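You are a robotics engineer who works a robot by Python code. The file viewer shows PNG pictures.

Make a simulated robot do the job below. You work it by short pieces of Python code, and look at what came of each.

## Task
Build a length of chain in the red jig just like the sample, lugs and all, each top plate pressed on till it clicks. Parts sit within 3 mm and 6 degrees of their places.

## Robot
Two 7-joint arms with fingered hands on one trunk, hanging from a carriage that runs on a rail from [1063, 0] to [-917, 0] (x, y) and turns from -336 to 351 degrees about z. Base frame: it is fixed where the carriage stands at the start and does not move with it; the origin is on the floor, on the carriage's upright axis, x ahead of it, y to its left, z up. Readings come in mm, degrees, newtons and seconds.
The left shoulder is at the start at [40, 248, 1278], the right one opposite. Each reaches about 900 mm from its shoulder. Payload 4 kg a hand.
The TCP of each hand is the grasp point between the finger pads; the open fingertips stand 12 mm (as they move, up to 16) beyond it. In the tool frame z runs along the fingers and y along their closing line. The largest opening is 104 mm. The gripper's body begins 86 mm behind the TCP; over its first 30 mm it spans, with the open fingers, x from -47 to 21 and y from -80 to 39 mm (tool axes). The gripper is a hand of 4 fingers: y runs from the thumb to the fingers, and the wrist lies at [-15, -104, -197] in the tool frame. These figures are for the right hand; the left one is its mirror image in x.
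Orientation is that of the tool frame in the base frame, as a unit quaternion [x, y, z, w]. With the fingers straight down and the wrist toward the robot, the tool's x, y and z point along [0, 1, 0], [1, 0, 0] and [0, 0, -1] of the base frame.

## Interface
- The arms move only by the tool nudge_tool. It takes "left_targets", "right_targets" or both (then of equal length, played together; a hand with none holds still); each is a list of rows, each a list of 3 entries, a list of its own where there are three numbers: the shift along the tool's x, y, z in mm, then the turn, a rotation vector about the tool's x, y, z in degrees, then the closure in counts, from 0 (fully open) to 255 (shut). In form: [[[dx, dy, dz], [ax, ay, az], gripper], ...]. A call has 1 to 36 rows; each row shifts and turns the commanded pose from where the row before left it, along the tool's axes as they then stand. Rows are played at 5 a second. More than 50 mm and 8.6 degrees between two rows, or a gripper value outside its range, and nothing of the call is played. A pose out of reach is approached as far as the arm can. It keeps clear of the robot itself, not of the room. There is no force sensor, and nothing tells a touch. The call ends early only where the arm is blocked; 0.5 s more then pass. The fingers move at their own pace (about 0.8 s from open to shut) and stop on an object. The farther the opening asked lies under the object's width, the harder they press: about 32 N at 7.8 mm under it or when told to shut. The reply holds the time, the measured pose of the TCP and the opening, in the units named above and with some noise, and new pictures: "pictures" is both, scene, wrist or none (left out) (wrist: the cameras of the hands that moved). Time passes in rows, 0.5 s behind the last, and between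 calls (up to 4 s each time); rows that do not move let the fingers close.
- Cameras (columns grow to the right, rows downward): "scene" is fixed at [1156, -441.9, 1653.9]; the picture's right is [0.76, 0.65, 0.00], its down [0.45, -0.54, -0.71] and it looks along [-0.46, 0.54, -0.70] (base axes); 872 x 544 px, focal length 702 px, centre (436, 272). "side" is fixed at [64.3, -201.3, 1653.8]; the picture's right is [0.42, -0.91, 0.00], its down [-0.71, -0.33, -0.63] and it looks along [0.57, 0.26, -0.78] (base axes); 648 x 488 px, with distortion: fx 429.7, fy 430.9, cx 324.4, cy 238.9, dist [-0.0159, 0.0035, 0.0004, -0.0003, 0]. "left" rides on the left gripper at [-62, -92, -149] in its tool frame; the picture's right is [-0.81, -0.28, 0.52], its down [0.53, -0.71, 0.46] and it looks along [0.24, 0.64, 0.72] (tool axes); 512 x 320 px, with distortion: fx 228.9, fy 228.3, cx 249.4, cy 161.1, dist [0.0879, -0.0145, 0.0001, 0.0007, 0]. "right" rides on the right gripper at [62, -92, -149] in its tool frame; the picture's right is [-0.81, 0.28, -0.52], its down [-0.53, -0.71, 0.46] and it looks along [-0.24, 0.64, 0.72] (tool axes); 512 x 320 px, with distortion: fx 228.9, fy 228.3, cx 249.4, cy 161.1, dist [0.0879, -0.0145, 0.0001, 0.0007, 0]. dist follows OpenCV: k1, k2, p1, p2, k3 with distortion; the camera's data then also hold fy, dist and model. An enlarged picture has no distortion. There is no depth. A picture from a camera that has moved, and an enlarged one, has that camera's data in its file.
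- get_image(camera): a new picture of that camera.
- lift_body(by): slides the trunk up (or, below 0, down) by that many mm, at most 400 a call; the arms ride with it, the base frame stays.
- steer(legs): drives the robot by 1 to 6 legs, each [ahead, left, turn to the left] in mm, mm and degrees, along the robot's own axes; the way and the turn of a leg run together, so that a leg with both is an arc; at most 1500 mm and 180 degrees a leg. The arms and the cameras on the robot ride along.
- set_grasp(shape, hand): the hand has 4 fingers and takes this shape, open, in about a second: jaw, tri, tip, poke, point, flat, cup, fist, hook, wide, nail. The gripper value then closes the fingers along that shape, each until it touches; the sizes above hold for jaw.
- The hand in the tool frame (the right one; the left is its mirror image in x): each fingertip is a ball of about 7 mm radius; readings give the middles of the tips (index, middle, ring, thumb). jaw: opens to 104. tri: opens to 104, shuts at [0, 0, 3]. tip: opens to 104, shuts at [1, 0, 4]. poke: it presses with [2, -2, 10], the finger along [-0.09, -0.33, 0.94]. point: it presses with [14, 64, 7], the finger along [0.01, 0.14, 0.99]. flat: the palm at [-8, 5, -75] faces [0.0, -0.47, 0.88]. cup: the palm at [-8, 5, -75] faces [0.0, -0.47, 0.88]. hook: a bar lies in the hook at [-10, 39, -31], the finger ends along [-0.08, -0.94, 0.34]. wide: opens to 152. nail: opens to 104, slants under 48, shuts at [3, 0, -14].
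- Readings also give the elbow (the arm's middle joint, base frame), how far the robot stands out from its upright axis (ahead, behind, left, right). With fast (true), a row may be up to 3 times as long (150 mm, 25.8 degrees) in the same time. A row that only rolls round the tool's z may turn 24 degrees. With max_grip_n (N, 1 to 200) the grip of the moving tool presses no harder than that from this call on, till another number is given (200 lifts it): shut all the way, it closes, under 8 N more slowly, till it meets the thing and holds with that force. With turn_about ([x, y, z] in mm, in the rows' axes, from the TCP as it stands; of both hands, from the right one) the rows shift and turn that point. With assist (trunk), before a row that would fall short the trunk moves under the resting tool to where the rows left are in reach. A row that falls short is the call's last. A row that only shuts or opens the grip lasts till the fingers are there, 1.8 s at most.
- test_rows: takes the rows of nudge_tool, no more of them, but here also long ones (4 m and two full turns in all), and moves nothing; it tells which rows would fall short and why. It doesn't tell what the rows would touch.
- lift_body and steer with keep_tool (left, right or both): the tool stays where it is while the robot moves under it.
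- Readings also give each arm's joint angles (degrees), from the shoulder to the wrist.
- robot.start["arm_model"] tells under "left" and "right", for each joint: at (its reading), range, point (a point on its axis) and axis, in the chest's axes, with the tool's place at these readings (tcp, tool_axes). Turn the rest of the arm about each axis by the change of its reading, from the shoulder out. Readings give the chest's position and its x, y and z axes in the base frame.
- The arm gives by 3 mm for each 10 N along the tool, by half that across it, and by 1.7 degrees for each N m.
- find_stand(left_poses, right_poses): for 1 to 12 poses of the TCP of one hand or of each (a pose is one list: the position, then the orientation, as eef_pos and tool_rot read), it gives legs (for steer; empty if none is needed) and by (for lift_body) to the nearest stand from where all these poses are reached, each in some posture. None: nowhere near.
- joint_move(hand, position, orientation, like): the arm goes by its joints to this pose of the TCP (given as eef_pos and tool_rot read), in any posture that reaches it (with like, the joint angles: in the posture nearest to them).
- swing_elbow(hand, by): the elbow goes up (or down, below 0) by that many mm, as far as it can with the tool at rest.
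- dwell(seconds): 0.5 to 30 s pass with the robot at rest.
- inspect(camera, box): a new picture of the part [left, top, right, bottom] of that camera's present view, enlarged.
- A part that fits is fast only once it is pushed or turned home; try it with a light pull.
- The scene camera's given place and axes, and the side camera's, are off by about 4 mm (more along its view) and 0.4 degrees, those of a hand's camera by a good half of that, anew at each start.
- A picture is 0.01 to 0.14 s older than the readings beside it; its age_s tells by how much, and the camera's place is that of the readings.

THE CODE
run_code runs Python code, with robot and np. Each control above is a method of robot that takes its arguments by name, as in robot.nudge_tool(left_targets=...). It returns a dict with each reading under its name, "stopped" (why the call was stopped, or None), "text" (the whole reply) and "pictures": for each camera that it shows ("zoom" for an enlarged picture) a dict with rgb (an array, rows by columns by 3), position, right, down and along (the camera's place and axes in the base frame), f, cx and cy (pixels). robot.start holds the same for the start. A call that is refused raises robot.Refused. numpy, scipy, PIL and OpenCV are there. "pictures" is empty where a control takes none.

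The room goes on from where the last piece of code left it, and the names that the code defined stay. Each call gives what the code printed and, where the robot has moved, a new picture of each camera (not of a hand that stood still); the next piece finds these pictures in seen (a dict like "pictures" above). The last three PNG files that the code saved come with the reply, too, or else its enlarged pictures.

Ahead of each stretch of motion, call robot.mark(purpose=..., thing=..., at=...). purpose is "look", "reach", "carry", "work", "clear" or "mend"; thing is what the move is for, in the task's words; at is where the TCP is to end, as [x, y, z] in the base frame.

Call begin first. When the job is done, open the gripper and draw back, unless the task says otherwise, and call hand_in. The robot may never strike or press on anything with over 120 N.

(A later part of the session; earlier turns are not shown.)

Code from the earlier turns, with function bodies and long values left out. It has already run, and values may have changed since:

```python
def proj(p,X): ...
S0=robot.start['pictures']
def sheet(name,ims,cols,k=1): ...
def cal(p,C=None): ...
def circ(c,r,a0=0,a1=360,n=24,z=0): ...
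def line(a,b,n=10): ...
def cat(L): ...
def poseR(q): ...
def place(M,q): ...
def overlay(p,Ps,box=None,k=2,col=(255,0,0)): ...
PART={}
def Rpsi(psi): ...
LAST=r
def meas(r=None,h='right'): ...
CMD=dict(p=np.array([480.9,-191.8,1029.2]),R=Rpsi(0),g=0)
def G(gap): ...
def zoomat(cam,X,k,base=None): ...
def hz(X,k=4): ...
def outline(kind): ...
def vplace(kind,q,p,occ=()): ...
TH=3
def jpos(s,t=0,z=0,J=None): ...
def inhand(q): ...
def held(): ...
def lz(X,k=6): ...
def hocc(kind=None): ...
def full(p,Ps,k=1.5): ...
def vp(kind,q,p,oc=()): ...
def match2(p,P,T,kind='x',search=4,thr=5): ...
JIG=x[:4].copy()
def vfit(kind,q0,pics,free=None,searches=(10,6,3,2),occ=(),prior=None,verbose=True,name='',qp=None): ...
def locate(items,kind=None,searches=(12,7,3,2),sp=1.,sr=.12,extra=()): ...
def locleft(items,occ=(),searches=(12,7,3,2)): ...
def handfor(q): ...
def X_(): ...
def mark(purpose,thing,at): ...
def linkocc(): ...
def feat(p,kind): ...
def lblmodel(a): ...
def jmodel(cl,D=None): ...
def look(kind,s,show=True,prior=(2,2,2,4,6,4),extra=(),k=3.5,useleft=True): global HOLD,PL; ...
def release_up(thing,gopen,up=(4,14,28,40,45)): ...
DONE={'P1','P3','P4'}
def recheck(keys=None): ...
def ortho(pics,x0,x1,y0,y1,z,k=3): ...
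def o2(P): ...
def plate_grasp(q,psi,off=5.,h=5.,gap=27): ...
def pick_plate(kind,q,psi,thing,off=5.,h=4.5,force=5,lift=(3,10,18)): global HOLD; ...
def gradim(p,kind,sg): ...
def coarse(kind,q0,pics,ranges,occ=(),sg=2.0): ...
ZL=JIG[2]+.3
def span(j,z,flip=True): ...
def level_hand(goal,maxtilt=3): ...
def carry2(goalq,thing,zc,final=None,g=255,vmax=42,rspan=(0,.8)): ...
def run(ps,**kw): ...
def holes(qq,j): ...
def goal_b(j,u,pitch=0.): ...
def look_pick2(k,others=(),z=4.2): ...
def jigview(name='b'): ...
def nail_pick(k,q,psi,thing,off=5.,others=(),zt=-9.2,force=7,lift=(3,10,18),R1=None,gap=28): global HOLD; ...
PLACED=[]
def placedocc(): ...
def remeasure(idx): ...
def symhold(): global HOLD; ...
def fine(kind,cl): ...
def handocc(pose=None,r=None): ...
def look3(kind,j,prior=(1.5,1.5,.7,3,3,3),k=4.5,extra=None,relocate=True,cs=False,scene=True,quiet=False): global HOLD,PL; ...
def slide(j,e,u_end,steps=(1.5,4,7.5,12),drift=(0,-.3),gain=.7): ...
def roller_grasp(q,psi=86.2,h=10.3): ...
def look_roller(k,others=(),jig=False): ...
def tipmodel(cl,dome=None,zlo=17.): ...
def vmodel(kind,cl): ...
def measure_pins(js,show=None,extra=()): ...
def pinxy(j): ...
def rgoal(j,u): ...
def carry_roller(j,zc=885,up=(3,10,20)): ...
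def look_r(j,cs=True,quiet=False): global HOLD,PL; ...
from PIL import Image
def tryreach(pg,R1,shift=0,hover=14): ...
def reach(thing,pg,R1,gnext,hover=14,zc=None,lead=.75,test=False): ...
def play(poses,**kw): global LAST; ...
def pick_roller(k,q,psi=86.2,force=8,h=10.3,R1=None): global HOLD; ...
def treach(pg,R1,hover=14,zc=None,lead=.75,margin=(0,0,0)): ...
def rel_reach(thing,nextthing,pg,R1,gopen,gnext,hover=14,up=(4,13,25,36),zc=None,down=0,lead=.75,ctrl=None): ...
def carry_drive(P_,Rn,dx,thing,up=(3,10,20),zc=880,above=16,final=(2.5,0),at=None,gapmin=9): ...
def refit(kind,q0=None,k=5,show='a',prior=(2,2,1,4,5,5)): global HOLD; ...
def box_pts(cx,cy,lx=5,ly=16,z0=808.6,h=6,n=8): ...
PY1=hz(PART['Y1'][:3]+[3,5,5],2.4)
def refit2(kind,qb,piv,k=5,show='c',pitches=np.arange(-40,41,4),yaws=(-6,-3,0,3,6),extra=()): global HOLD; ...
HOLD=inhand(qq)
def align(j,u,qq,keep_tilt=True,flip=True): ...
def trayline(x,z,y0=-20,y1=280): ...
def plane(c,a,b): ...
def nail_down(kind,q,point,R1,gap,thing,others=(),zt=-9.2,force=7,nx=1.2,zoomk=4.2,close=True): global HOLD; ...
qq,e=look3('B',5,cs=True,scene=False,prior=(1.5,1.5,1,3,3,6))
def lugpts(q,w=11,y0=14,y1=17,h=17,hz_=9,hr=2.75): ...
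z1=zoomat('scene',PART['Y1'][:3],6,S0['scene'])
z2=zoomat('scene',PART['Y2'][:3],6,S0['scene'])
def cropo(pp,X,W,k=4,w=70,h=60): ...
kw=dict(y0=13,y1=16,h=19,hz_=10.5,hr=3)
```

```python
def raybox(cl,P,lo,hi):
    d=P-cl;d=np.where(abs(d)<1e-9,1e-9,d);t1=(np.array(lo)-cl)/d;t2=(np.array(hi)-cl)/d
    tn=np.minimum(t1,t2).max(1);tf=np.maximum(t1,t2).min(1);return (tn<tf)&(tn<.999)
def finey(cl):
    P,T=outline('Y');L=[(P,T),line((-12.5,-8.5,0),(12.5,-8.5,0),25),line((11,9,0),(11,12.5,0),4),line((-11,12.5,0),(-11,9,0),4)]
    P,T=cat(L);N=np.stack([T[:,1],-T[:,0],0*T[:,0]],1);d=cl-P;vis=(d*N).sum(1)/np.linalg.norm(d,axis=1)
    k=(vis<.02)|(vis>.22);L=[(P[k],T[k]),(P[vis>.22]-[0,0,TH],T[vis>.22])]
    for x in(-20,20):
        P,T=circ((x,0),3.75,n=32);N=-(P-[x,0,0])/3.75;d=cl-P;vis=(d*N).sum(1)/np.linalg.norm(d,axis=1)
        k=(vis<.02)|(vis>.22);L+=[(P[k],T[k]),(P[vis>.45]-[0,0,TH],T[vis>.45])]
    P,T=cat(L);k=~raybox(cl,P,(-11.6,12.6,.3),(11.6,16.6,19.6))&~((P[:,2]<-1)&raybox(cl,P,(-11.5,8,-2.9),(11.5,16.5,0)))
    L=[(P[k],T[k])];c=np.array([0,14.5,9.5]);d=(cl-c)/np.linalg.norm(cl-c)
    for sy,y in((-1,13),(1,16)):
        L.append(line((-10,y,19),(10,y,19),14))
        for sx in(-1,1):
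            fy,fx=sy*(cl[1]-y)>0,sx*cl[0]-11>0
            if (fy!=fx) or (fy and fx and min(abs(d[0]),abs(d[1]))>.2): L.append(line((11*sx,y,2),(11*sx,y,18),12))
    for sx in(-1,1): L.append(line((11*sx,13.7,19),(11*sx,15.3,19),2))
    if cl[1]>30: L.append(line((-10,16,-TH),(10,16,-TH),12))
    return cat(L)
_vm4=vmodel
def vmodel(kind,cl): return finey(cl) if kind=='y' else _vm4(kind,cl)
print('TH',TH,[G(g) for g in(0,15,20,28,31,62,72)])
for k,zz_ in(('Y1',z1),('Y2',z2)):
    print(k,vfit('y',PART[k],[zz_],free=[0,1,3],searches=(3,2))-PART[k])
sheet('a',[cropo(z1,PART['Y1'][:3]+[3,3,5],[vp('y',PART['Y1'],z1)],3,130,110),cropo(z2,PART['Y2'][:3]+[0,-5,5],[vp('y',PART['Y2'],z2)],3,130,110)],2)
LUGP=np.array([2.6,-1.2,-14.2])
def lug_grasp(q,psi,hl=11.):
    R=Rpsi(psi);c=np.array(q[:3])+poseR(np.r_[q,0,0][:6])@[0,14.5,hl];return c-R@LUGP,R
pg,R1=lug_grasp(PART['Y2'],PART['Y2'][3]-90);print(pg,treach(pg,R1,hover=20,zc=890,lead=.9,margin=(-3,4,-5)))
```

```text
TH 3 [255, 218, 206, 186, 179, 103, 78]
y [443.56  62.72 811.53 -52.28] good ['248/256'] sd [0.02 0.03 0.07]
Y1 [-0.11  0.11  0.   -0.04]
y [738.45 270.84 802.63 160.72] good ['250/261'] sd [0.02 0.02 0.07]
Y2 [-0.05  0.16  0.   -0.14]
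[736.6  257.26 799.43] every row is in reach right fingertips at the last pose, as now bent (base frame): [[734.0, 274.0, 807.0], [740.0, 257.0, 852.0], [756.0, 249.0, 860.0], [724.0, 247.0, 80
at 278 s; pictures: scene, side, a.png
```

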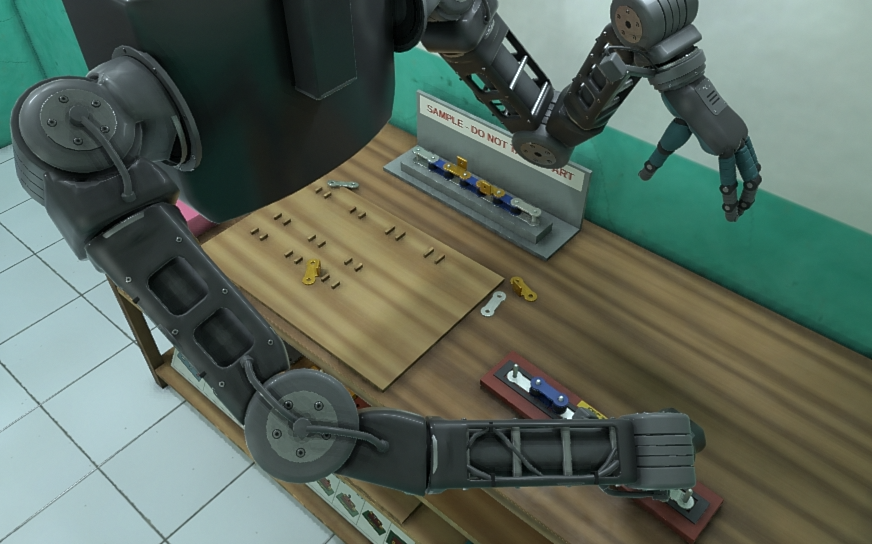

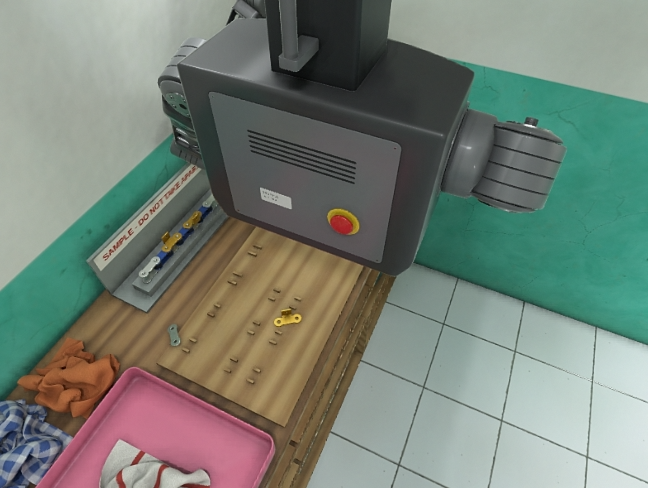

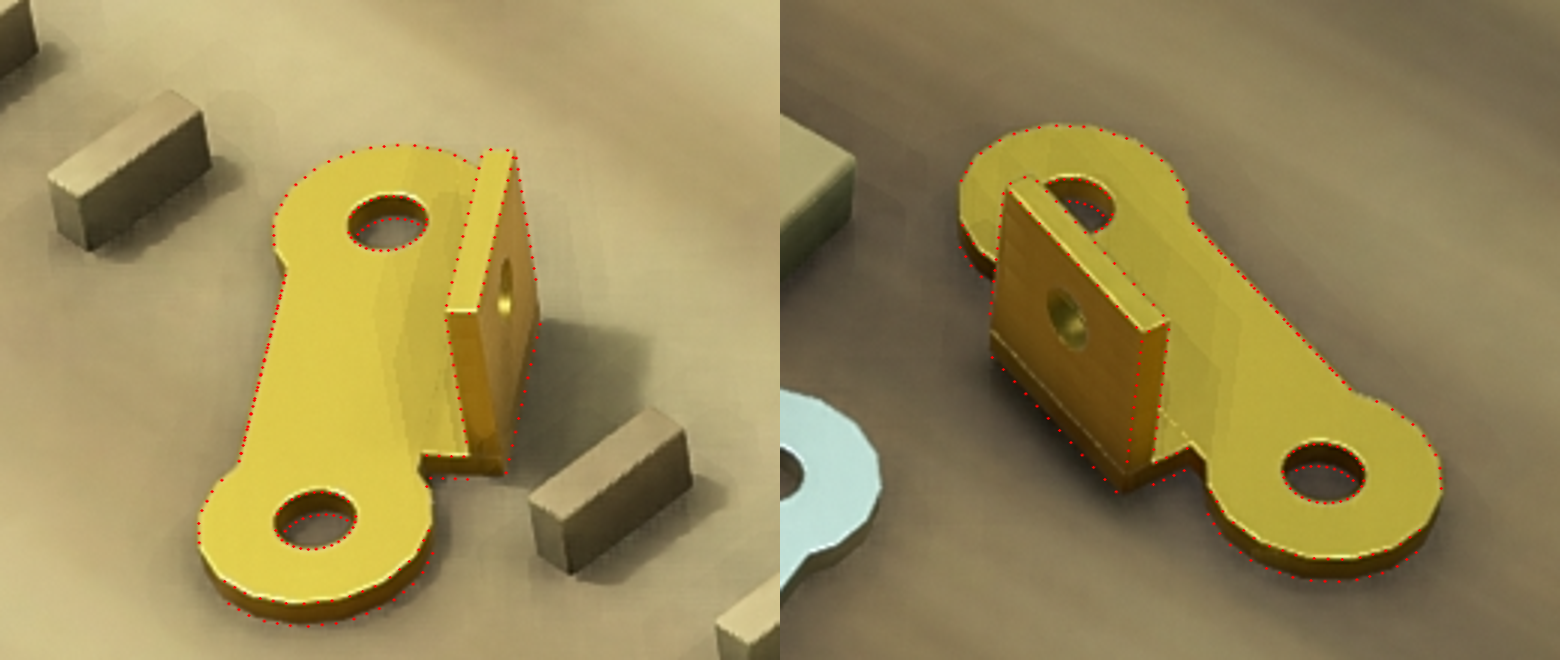

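```python
pg,R1=lug_grasp(PART['Y2'],PART['Y2'][3]-90)
r=rel_reach('inner plate','top plate with lug',pg,R1,G(28),G(17),hover=21,zc=885,up=(4,13,24,32))
p=hz(PART['Y2'][:3]+[0,-5,5],4.2)
locate([('y',PART['Y2'],p),('S',PART['S2'],hz(PART['S2'][:3],4))],sp=1.5)
q=vfit('y',PART['Y2'],[p],free=[0,1,2,3],occ=handocc(),searches=(4,2),prior=[3,3,.3,3]);print(q-PART['Y2'])
print(LAST['right_fingertips'])
sheet('a',[full(p,[vp('y',q,p,handocc())],1.8)],1)
```

```text
t 279.0 stop None | tcp [1057.    91.4  829.9] psi 86.79 | err [-0.41  0.61  1.3 ] [-0.22 -0.11  0.05] | gap 28.5 tips [1.1, 20.3, -13.5] [2.6, -23.2, -15.7]
   q [54.1, 5.2, -70.0, 55.1, 82.8, -57.4, -50.4] elbow [822.2, -248.3, 1097.5] base [512.4, -2.8, -0.2] chest [513.7, 1.1, 1277.5]
t 282.5 stop None | tcp [734.5 255.8 819.8] psi 70.89 | err [-2.1  -1.46 -0.63] [ 0.09 -0.13  0.02] | gap 16.3 tips [3.5, 16.2, -13.5] [2.4, -15.6, -15.1]
   q [35.2, -3.2, -93.0, 94.4, 17.9, -61.4, 29.6] elbow [736.8, -198.4, 1012.0] base [512.4, -2.8, -0.2] chest [513.7, 1.0, 1277.7]
true-cmd [-0.56 -0.45 -1.   -0.01 -0.    0.01] good 297/309 sd [0.03 0.03 0.07] | reading-true [-0.49 -0.28  0.69]
y [738.59 270.77 802.47 160.85] good ['194/202'] sd [0.06 0.07 0.12 0.06]
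[ 0.09  0.08 -0.15 -0.01]
[[3.5, 16.2, -13.5], [-8.2, -4.0, -47.4], [-25.2, -7.1, -55.3], [2.4, -15.6, -15.1]]
at 283 s; pictures: scene, right, side, a.png
```

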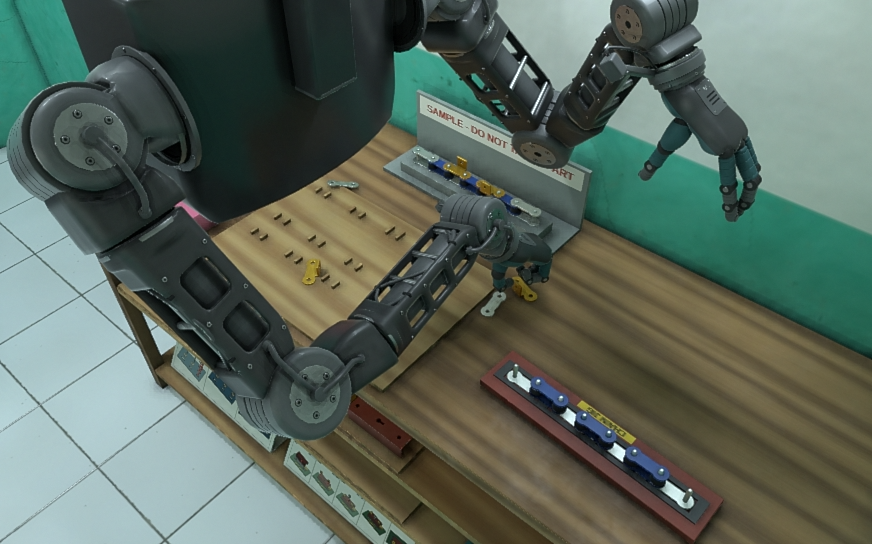

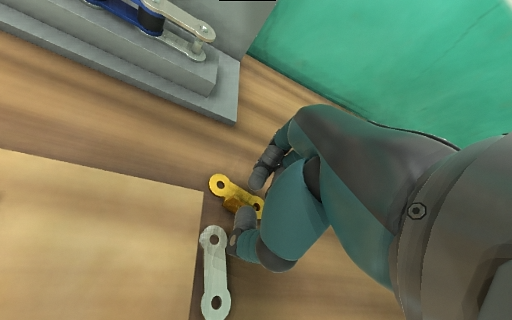

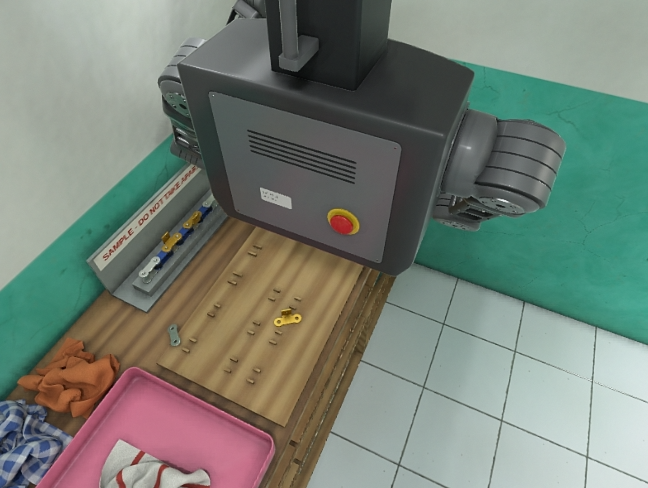

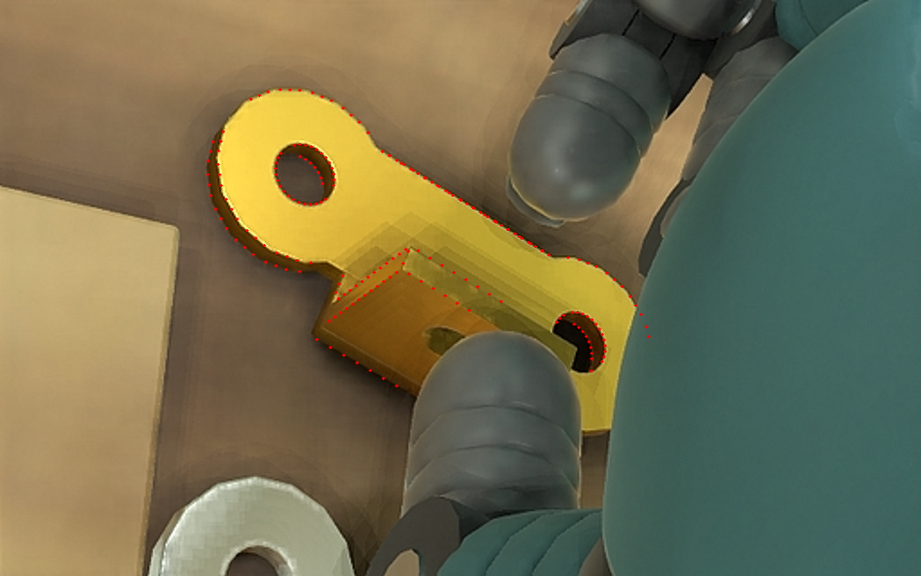

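```python
ZLO=20.5;measure_pins([1,2,3,4,5,6],show='c');ZLO=12;measure_pins([0,7])
def pick_lug(k,q,psi,force=9,hl=14.3,lift=(3,10,18)):
    global HOLD
    pg,R1=lug_grasp(q,psi,hl);d=CMD['p']-pg;mark('reach','top plate with lug',pg)
    r=run([(pg+d*[a,a,b],R1,CMD['g']) for a,b in((.3,.8),(0,.45),(0,.15),(0,0))]+[(pg,R1,255)],max_grip_n=force)
    print(r['right_fingertips'])
    p=hz(q[:3]+[0,0,4],4.5);q1=coarse('y',np.r_[q,0,0][:6],[p],{0:(3,.4),1:(3,.4),3:(6,2)},handocc())
    qq=vfit('y',q1,[p],occ=handocc(),searches=(5,3,2),prior=[3,3,.6,3,2,2]);HOLD=inhand(qq);print('hold',HOLD[0])
    pics=[full(p,[vp('y',qq,p,handocc())],1.7)]
    lugc=HOLD[0]+HOLD[1]@[0,14.5,hl];print('lug point in tool',lugc)
    if np.abs(lugc-LUGP).max()<3.5:
        mark('carry','top plate with lug',pg+[0,0,lift[-1]])
        r=play([(pg+[0,0,z],R1,255) for z in lift]);DONE.add(k)
        p=hz(held()[:3]+[0,0,4],4.5);q0=held();q1=coarse('y',q0,[p],{0:(2,.4),1:(2,.4),4:(9,3),5:(6,3)},handocc())
        qq=vfit('y',q1,[p],occ=handocc(),searches=(5,3,2),prior=[2,2,1,3,5,5]);HOLD=inhand(qq);print('hold',HOLD[0])
        pics.append(full(p,[vp('y',qq,p,handocc())],1.7))
    sheet('a',pics,2);return qq
qq=pick_lug('Y2',q,q[3]-90)
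```

```text
1 [ 0.09 -0.15] 2 [ 0.19 -0.06] 3 [ 0.05 -0.12] 4 [ 0.19 -1.09] 5 [ 0.05 -0.17] 6 [ 0.06 -0.1 ] | in jig: [[0.13, 0.52], [0.68, 0.6], [0.39, -0.63], [-0.25, -0.46], [-0.18, -0.57], [-0.19, -0.69]]
0 [-0.01  0.02] 7 [0.   0.01] | in jig: [[0.04, -0.17], [-0.25, -0.37]]
t 285.0 stop None | tcp [736.5 258.3 803.9] psi 71.00 | err [-0.18  0.95  1.33] [ 0.09 -0.13  0.15] | gap 0.0 tips [3.7, 4.1, -14.4] [3.1, -10.5, -16.4]
   q [31.6, -3.4, -91.0, 91.7, 16.2, -59.8, 26.3] elbow [718.8, -196.6, 1004.2] base [512.4, -2.8, -0.2] chest [513.7, 1.1, 1277.7]
[[3.7, 4.1, -14.4], [-8.7, -3.9, -49.2], [-24.6, -6.2, -57.4], [3.1, -10.5, -16.4]]
y [737.5  268.95 801.91 161.68   2.25   0.12] good ['141/147'] sd [0.09 0.12 0.19 0.11 0.08 0.16]
hold [ 3.03 11.23  0.67]
lug point in tool [  2.86  -2.69 -14.19]
t 286.1 stop None | tcp [737.5 258.6 821.3] psi 71.00 | err [0.82 1.25 0.73] [ 0.23 -0.04  0.15] | gap 0.0 tips [3.7, 4.1, -14.4] [2.4, -9.3, -16.2]
   q [32.4, -3.3, -90.1, 94.3, 17.0, -62.4, 26.2] elbow [723.9, -198.5, 1007.4] base [512.4, -2.8, -0.2] chest [513.7, 1.0, 1277.7]
y [736.38 267.97 818.99 164.15   7.29   3.43] good ['97/137'] sd [0.13 0.19 0.32 0.15 0.1  0.18]
hold [3.77 9.94 1.59]
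at 286 s; pictures: scene, right, side, a.png
```

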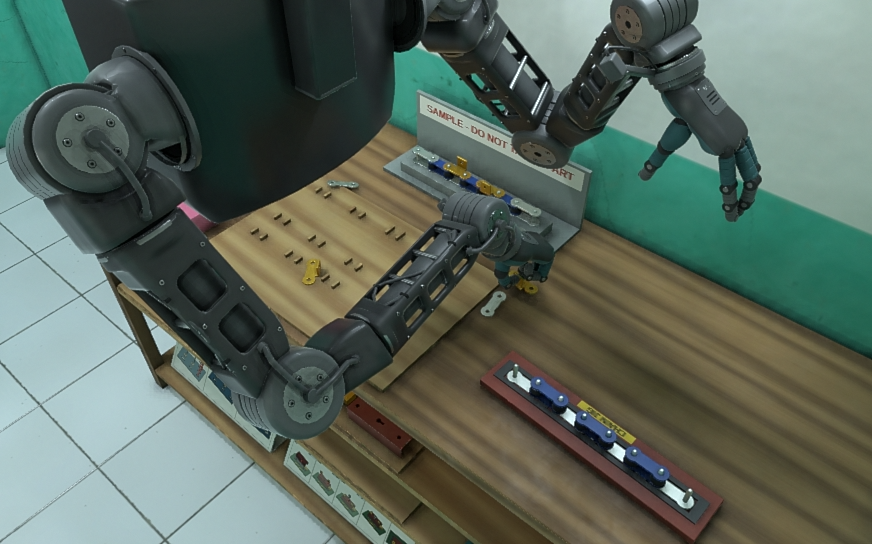

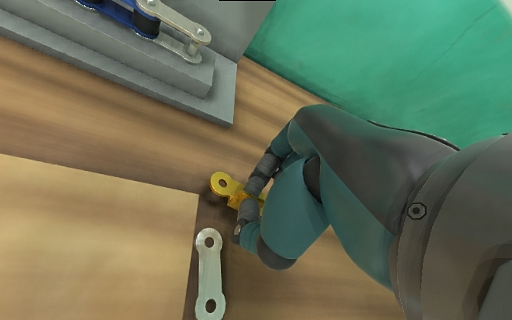

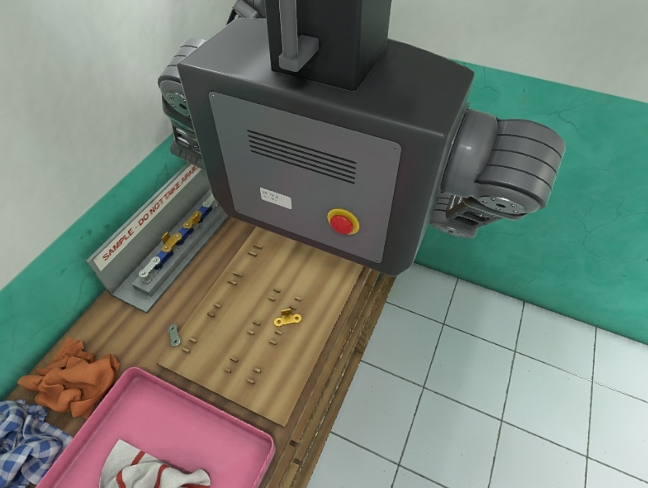

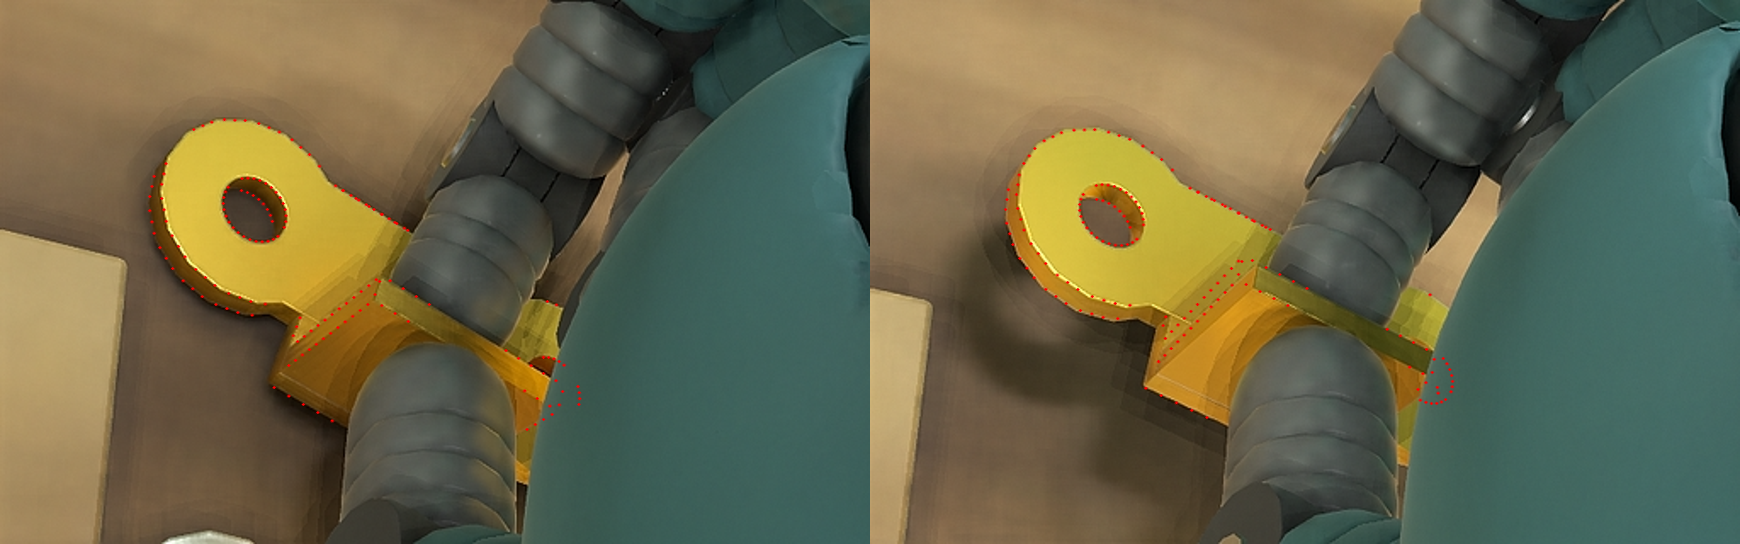

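```python
_ho=handocc
def handocc(pose=None,r=None):
    P,R=pose or (CMD['p'],CMD['R'])
    return _ho(pose,r)+[(P+R@np.array([1.,-41,-58]),P+R@np.array([-1.,-36,-85]),18.5)]
def score(kind,q,p,oc):
    W=place(vplace(kind,q,p,oc),q);m=match2(p,*W,kind,2);res_=((proj(cal(p),W[0])-m[0])*m[1]).sum(1);return np.mean(m[2]&(abs(res_)<1.))
def refity(q0,pics,rolls=(-6,-3,0,3,6),pits=(-4,0,4),yaws=(-2,0,2),oc=None,top=4):
    oc=handocc() if oc is None else oc;c0=q0[:3]+poseR(q0)@[0,14.5,14];best=[]
    for ro in rolls:
        for pt in pits:
            for yw in yaws:
                q=q0+[0,0,0,yw,ro,pt];q[:3]=c0-poseR(q)@[0,14.5,14]
                q1=coarse('y',q,pics[:1],{0:(1.6,.4),1:(1.6,.4)},oc,sg=1.5);best.append((score('y',q1,pics[0],oc),q1))
    best.sort(key=lambda t:-t[0]);out=[]
    for s_,q1 in best[:top]:
        q2=vfit('y',q1,pics,occ=oc,prior=(2,2,1,4,5,5),searches=(4,3,2),verbose=False);out.append((score('y',q2,pics[0],oc),q2))
    out.sort(key=lambda t:-t[0]);print([(round(s_,2),q_.round(1).tolist()) for s_,q_ in out]);return out[0][1]
CMD['p']=(CMD['p']+meas()[0])/2
locate([('S',PART['S2'],hz(PART['S2'][:3],3.5))],sp=1.)
p=hz(held()[:3]+[0,0,4],5);qq=refity(held(),[p]);HOLD=inhand(qq);print(HOLD[0])
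zs=zoomat('scene',qq[:3],6,S0['scene'])
sheet('a',[full(p,[vp('y',qq,p,handocc())],1.7),cropo(zs,qq[:3],[vp('y',qq,zs,handocc())],2,180,136)],2)
```

```text
true-cmd [ 0.7  -0.08  0.78 -0.    0.   -0.  ] good 122/125 sd [0.06 0.03 0.13] | reading-true [-0.3   0.71 -0.41]
[(np.float64(0.9), [737.3, 268.6, 820.0, 166.5, 7.3, 0.1]), (np.float64(0.89), [737.3, 268.6, 820.1, 166.5, 7.3, 0.1]), (np.float64(0.73), [737.5, 268.6, 820.0, 164.5, 7.3, 3.0]), (np.float64(0.63), [737.7, 268.8, 819.7, 162.7, 7.1, 5.4])]
[ 3.97 10.    1.71]
at 286 s; pictures: a.png
```

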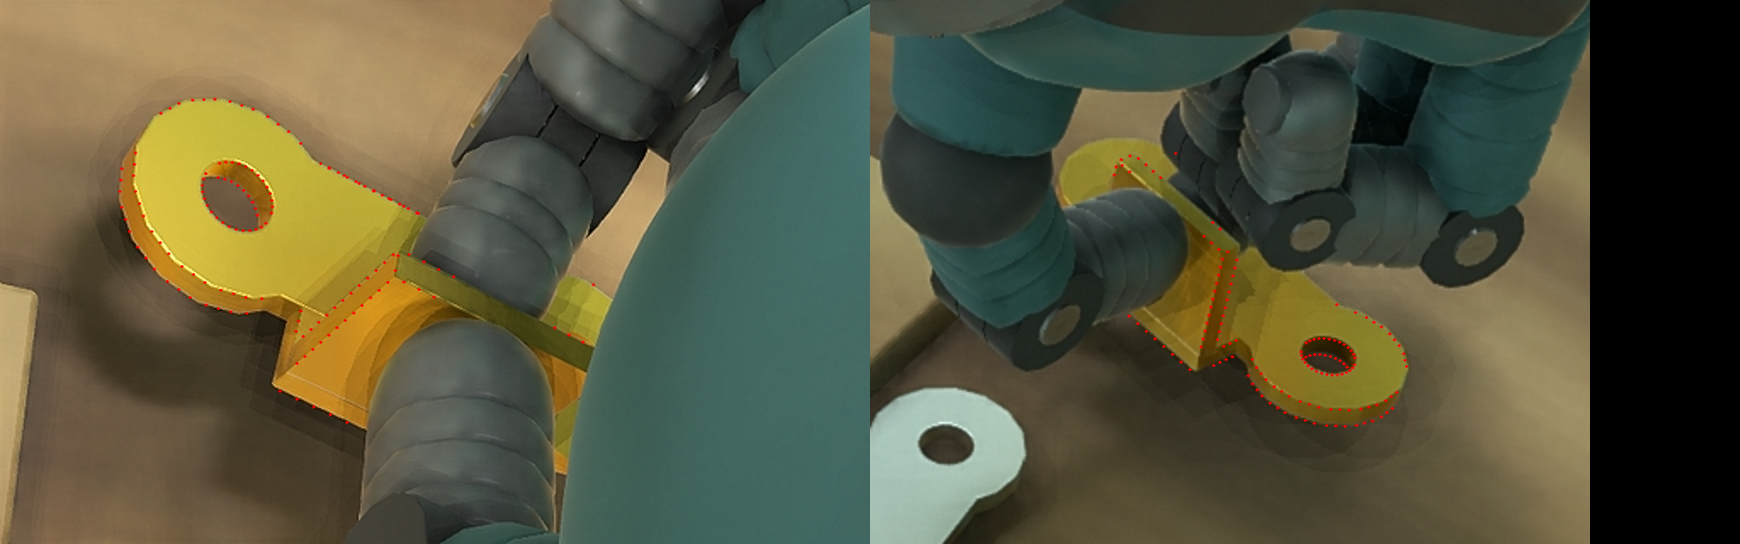

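```python
def look_y(j,wide=True,scene=False,quiet=False):
    global HOLD,PL
    s=-120+40*j;ex=linkocc()+placedocc()
    J1=[hz(jpos(s-15,0),3.5),hz(jpos(s-70,5),3.5),hz(jpos(s+110,5),3.5)]
    locate([('J',JIG,p) for p in J1],'Y',extra=ex,sp=1.5)
    L1=[lz(held()[:3]+[-8,0,0],5),lz(jpos(s+(-80 if s>0 else 90)),5)]
    locleft([('J',JIG,p) for p in L1],hocc('Y')+ex)
    q0=held();p=hz(q0[:3]+[-5,0,4],4.8);zs=zoomat('scene',q0[:3],6,S0['scene']);oc=handocc()
    if q0[2]-ZL<27.5: oc=oc+[(pinxy(i),pinxy(i)+[0,0,23],4.2) for i in range(8)]
    q1=refity(q0,[p],oc=oc,**(dict(rolls=(-3,0,3),pits=(-3,0,3),yaws=(-3,0,3)) if wide else dict(rolls=(0,),pits=(0,),yaws=(0,))))
    qq=vfit('y',q1,[p,L1[0]]+([zs] if scene else []),occ=oc,prior=(1.5,1.5,1,3,4,4),searches=(4,3,2))
    old=HOLD[0];HOLD=inhand(qq);PL=[p,L1[0],zs];print('slip',HOLD[0]-old,'hold',HOLD[0])
    def crop(pp):
        uv=proj(cal(pp),qq[:3])[0];H,W=pp['rgb'].shape[:2];l=int(np.clip(uv[0]-256,0,W-512));t=int(np.clip(uv[1]-160,0,H-320))
        W_=vp('y',qq,pp,oc);return overlay(pp,[W_ if len(W_) else qq[None,:3]],box=[l,t,l+512,t+320],k=1.6)
    if not quiet: sheet('a',[crop(pp) for pp in PL[:2]],2)
    return qq,holes(qq,j)
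g=span(4,32.5+3,flip=True);print(g)
ps=carry2(g,'top plate with lug',zc=890,final=handfor(span(4,23))[0])
r=run(ps)
CMD['p']=(CMD['p']+meas()[0])/2
qq,e=look_y(4)
```

```text
[1018.14   91.78  852.3   176.08    0.      0.  ]
t 289.0 stop None | tcp [1020.4   80.2  853.6] psi 80.42 | err [ 0.02 -0.92  0.93] [ 0.02 -0.14  0.07] | gap 0.0 tips [3.7, 4.1, -14.4] [2.4, -9.3, -16.2]
   q [49.1, 18.6, -71.3, 79.8, 75.5, -47.5, -34.3] elbow [801.2, -323.7, 1075.1] base [512.4, -2.8, -0.2] chest [513.6, 1.1, 1278.0]
true-cmd [-0.3   0.88  0.79  0.01 -0.01  0.02] good 125/125 sd [0.06 0.08 0.15] | reading-true [ 0.31 -1.34 -0.32]
left off [-0.12 -0.3   0.48 -0.03  0.    0.04] good 240/240 sd [0.22 0.2  0.25]
[(np.float64(0.91), [1017.7, 92.2, 853.1, 176.5, 0.4, -0.0]), (np.float64(0.91), [1017.8, 92.2, 853.0, 176.5, 0.4, -0.0]), (np.float64(0.9), [1017.7, 92.1, 853.1, 176.5, 0.4, 0.0]), (np.float64(0.68), [1018.1, 92.7, 852.4, 174.0, 0.2, 2.6])]
y [1017.72   92.17  853.04  176.54    0.4    -0.03] good ['123/147', '163/166'] sd [0.02 0.02 0.03 0.07 0.08 0.1 ]
slip [ 0.11 -0.11  0.51] hold [4.08 9.89 2.22]
hole underside - pin base (s,t,z): [-0.41  0.18 33.25] [-0.48  0.5  33.23]
at 289 s; pictures: scene, right, side, a.png
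```

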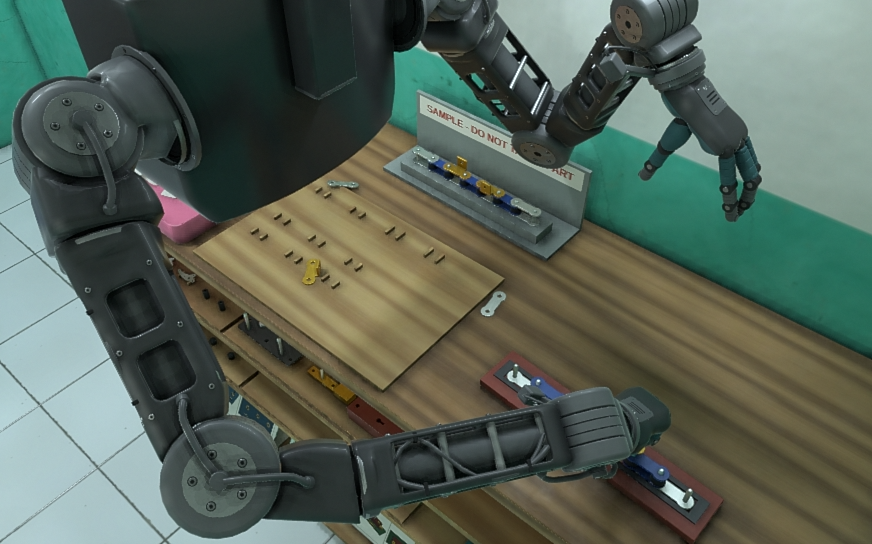

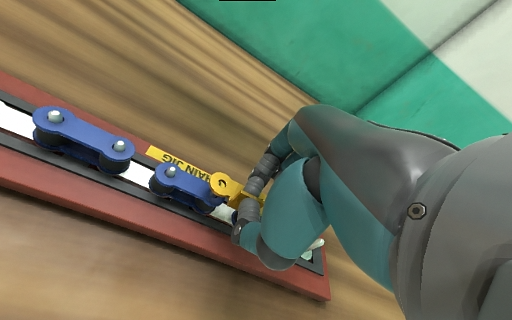

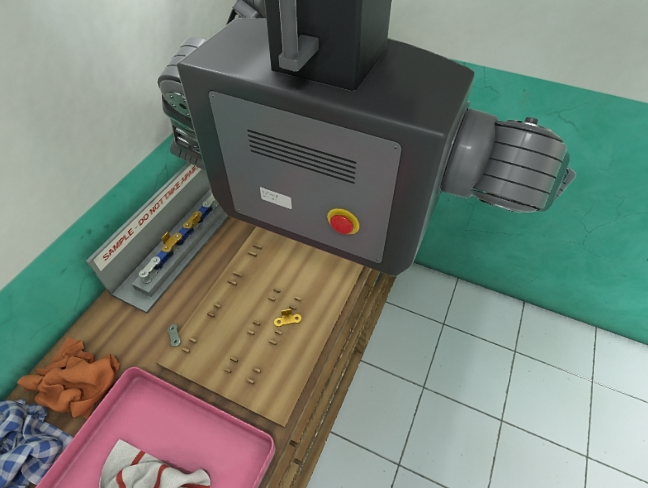

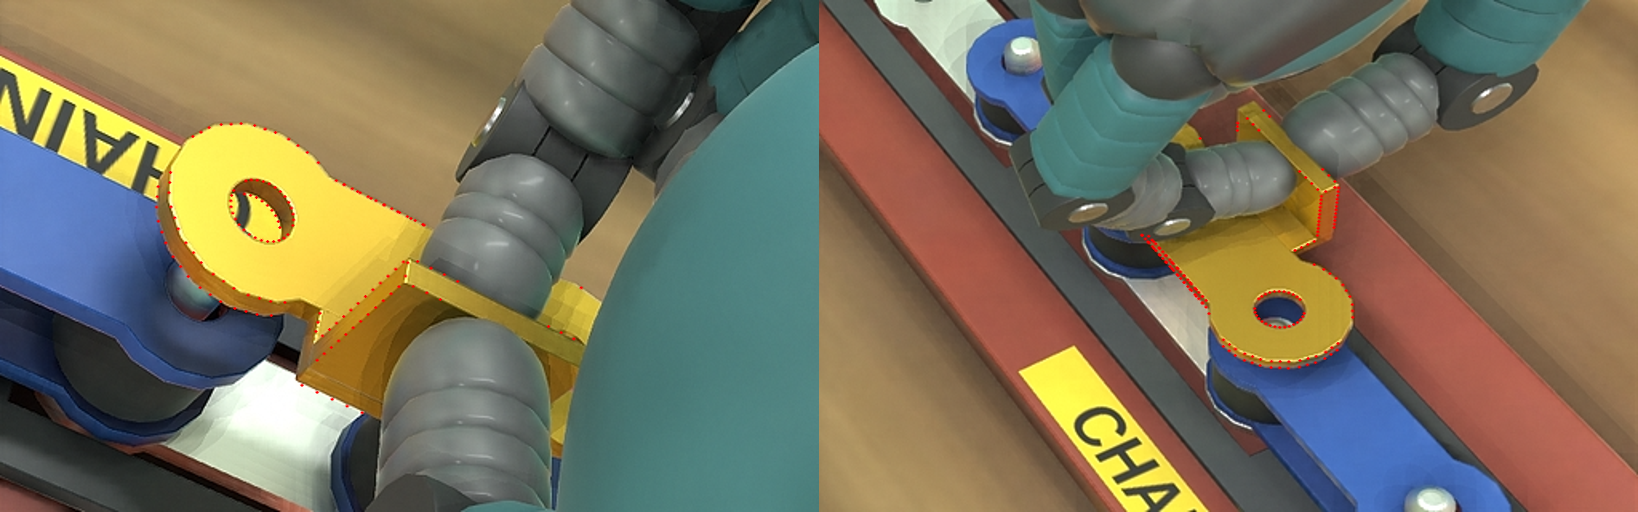

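```python
r=slide(4,e,21.2,steps=(2.5,5.5,7.5,9.5),drift=(0,0),gain=.9)
qq,e=look_y(4)
```

```text
t 290.2 stop None | tcp [1020.1   81.1  840.8] psi 80.30 | err [-0.37 -0.11 -1.08] [-0.22 -0.1  -0.07] | gap 0.0 tips [3.7, 4.1, -14.4] [2.4, -9.3, -16.2]
   q [48.3, 18.0, -71.3, 78.1, 75.7, -46.6, -35.9] elbow [799.1, -320.2, 1073.5] base [512.4, -2.8, -0.2] chest [513.1, -0.1, 1278.2]
true-cmd [ 0.06  0.36 -0.13 -0.    0.   -0.01] good 108/109 sd [0.05 0.09 0.15] | reading-true [-0.43 -0.47 -0.95]
left off [-0.05 -0.37  0.39 -0.03  0.01  0.04] good 242/242 sd [0.22 0.2  0.24]
[(np.float64(0.93), [1018.3, 92.5, 840.9, 176.5, -0.5, -0.1]), (np.float64(0.92), [1018.2, 92.4, 841.0, 176.5, -0.4, -0.1]), (np.float64(0.92), [1018.2, 92.4, 841.1, 176.4, -0.4, -0.1]), (np.float64(0.91), [1018.2, 92.3, 841.1, 176.4, -0.4, -0.1])]
y [1018.17   92.25  841.19  176.34   -0.37   -0.06] good ['98/112', '122/141'] sd [0.03 0.02 0.03 0.08 0.08 0.11]
slip [ 0.01  0.1  -0.31] hold [4.09 9.99 1.91]
hole underside - pin base (s,t,z): [ 0.03  0.4  21.41] [-0.05  0.59 21.37]
at 290 s; pictures: scene, right, side, a.png
```

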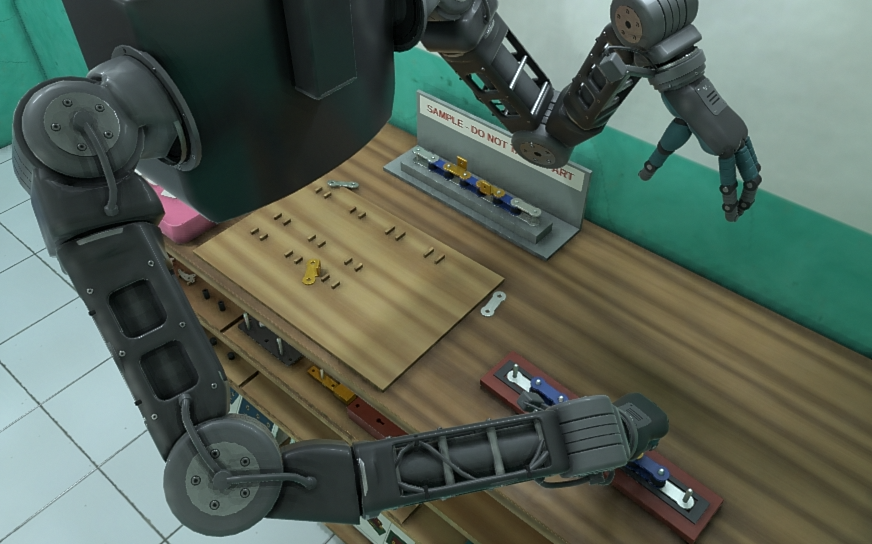

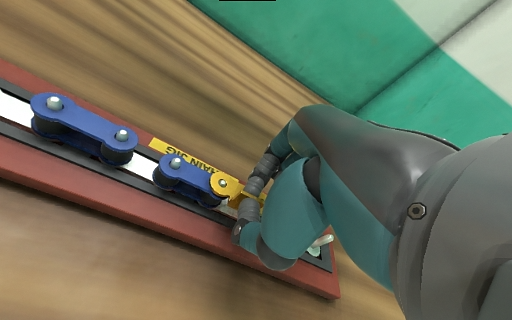

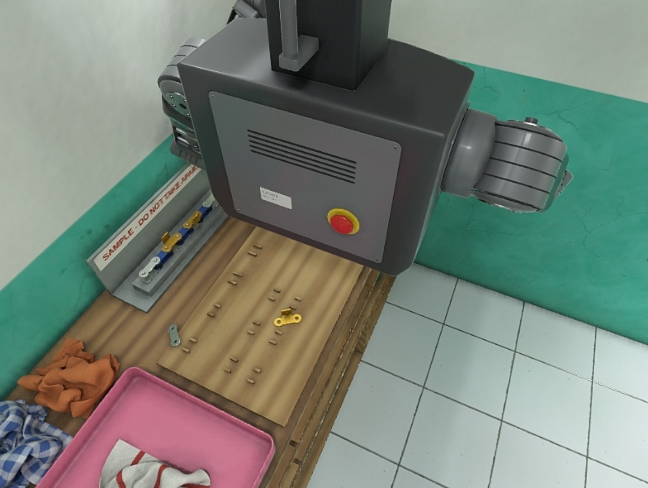

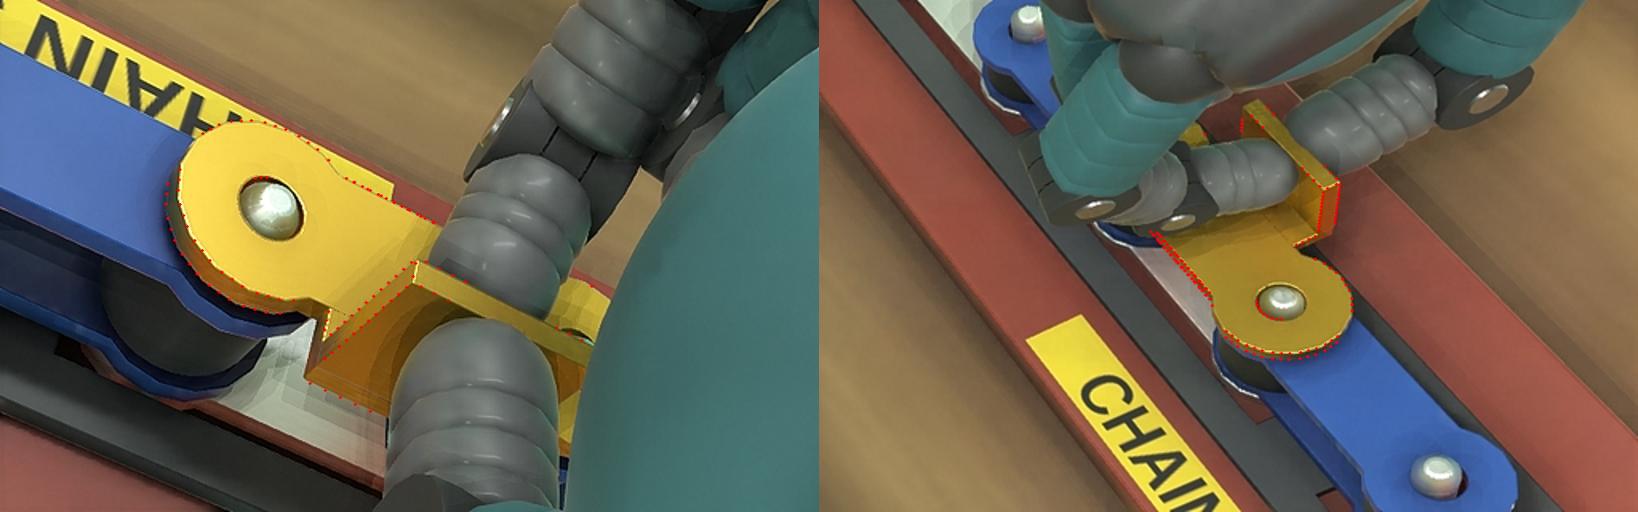

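```python
PLACED.append(('Y',span(4,23.5)))
recheck(['S2'])
qs=PART['S2'];R1=Rpsi(qs[3]);pg=np.array([qs[0],qs[1],799.6])-R1@np.array([2,-.5,0.])
print(treach(pg,R1,hover=20,zc=890,lead=.9,margin=(-3,4,-8)))
print(treach(np.array([790,212,793.]),Rpsi(7.6),hover=10,zc=890,lead=.9,margin=(-3,4,-5)))
print(treach(np.array([790,212,793.]),Rpsi(30),hover=10,zc=890,lead=.9,margin=(-3,4,-5)))
r=rel_reach('top plate with lug','top plate',pg,R1,G(17),G(72),hover=24,zc=895,up=(4,13,24,32),down=1.3)
print(r['right_fingertips'])
p=hz(qs[:3],3.2)
locate([('s',qs,p),('J',JIG,hz(jpos(-150),3))],sp=1.5,extra=linkocc()+placedocc())
sheet('a',[full(p,[vp('s',qs,p,handocc())],1.8)],1)
zs=zoomat('scene',span(4,23)[:3],6,S0['scene']);Image.fromarray(zs['rgb']).save('b.png')
```

```text
S2 [-0.03 -0.02  0.    0.06] 1.00 | 
every row is in reach right fingertips at the last pose, as now bent (base frame): [[714.0, 218.0, 804.0], [727.0, 214.0, 849.0], [745.0, 215.0, 856.0], [718.0, 205.0, 80
every row is in reach right fingertips at the last pose, as now bent (base frame): [[790.0, 220.0, 800.0], [785.0, 207.0, 845.0], [786.0, 189.0, 852.0], [776.0, 216.0, 80
every row is in reach right fingertips at the last pose, as now bent (base frame): [[788.0, 221.0, 801.0], [788.0, 208.0, 846.0], [796.0, 191.0, 853.0], [777.0, 212.0, 80
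t 291.7 stop None | tcp [1019.9   81.3  839.3] psi 80.30 | err [-0.63 -0.27 -1.15] [-0.22 -0.11 -0.06] | gap 18.7 tips [3.1, 16.2, -14.4] [2.4, -16.4, -14.9]
   q [48.1, 17.9, -71.4, 77.8, 75.8, -46.5, -36.1] elbow [799.4, -319.0, 1075.0] base [512.4, -2.8, -0.2] chest [513.1, -0.1, 1278.1]
t 294.9 stop None | tcp [719.4 210.6 822. ] psi 97.80 | err [-3.06 -0.89 -1.6 ] [ 0.12 -0.11  0.15] | gap 72.9 tips [-0.6, 43.4, 4.4] [0.2, -44.5, 3.6]
   q [40.0, 4.7, -92.6, 100.1, 41.2, -55.5, -2.7] elbow [763.2, -244.5, 1028.0] base [512.4, -2.8, -0.2] chest [513.8, 0.1, 1277.7]
[[-0.6, 43.4, 4.4], [-9.4, -3.7, -47.2], [-25.7, -7.6, -56.4], [0.2, -44.5, 3.6]]
true-cmd [-0.35 -0.6  -0.64  0.02  0.01 -0.05] good 252/257 sd [0.04 0.08 0.14] | reading-true [-1.18  0.16 -0.16]
at 295 s; pictures: scene, right, side, a.png, b.png
```

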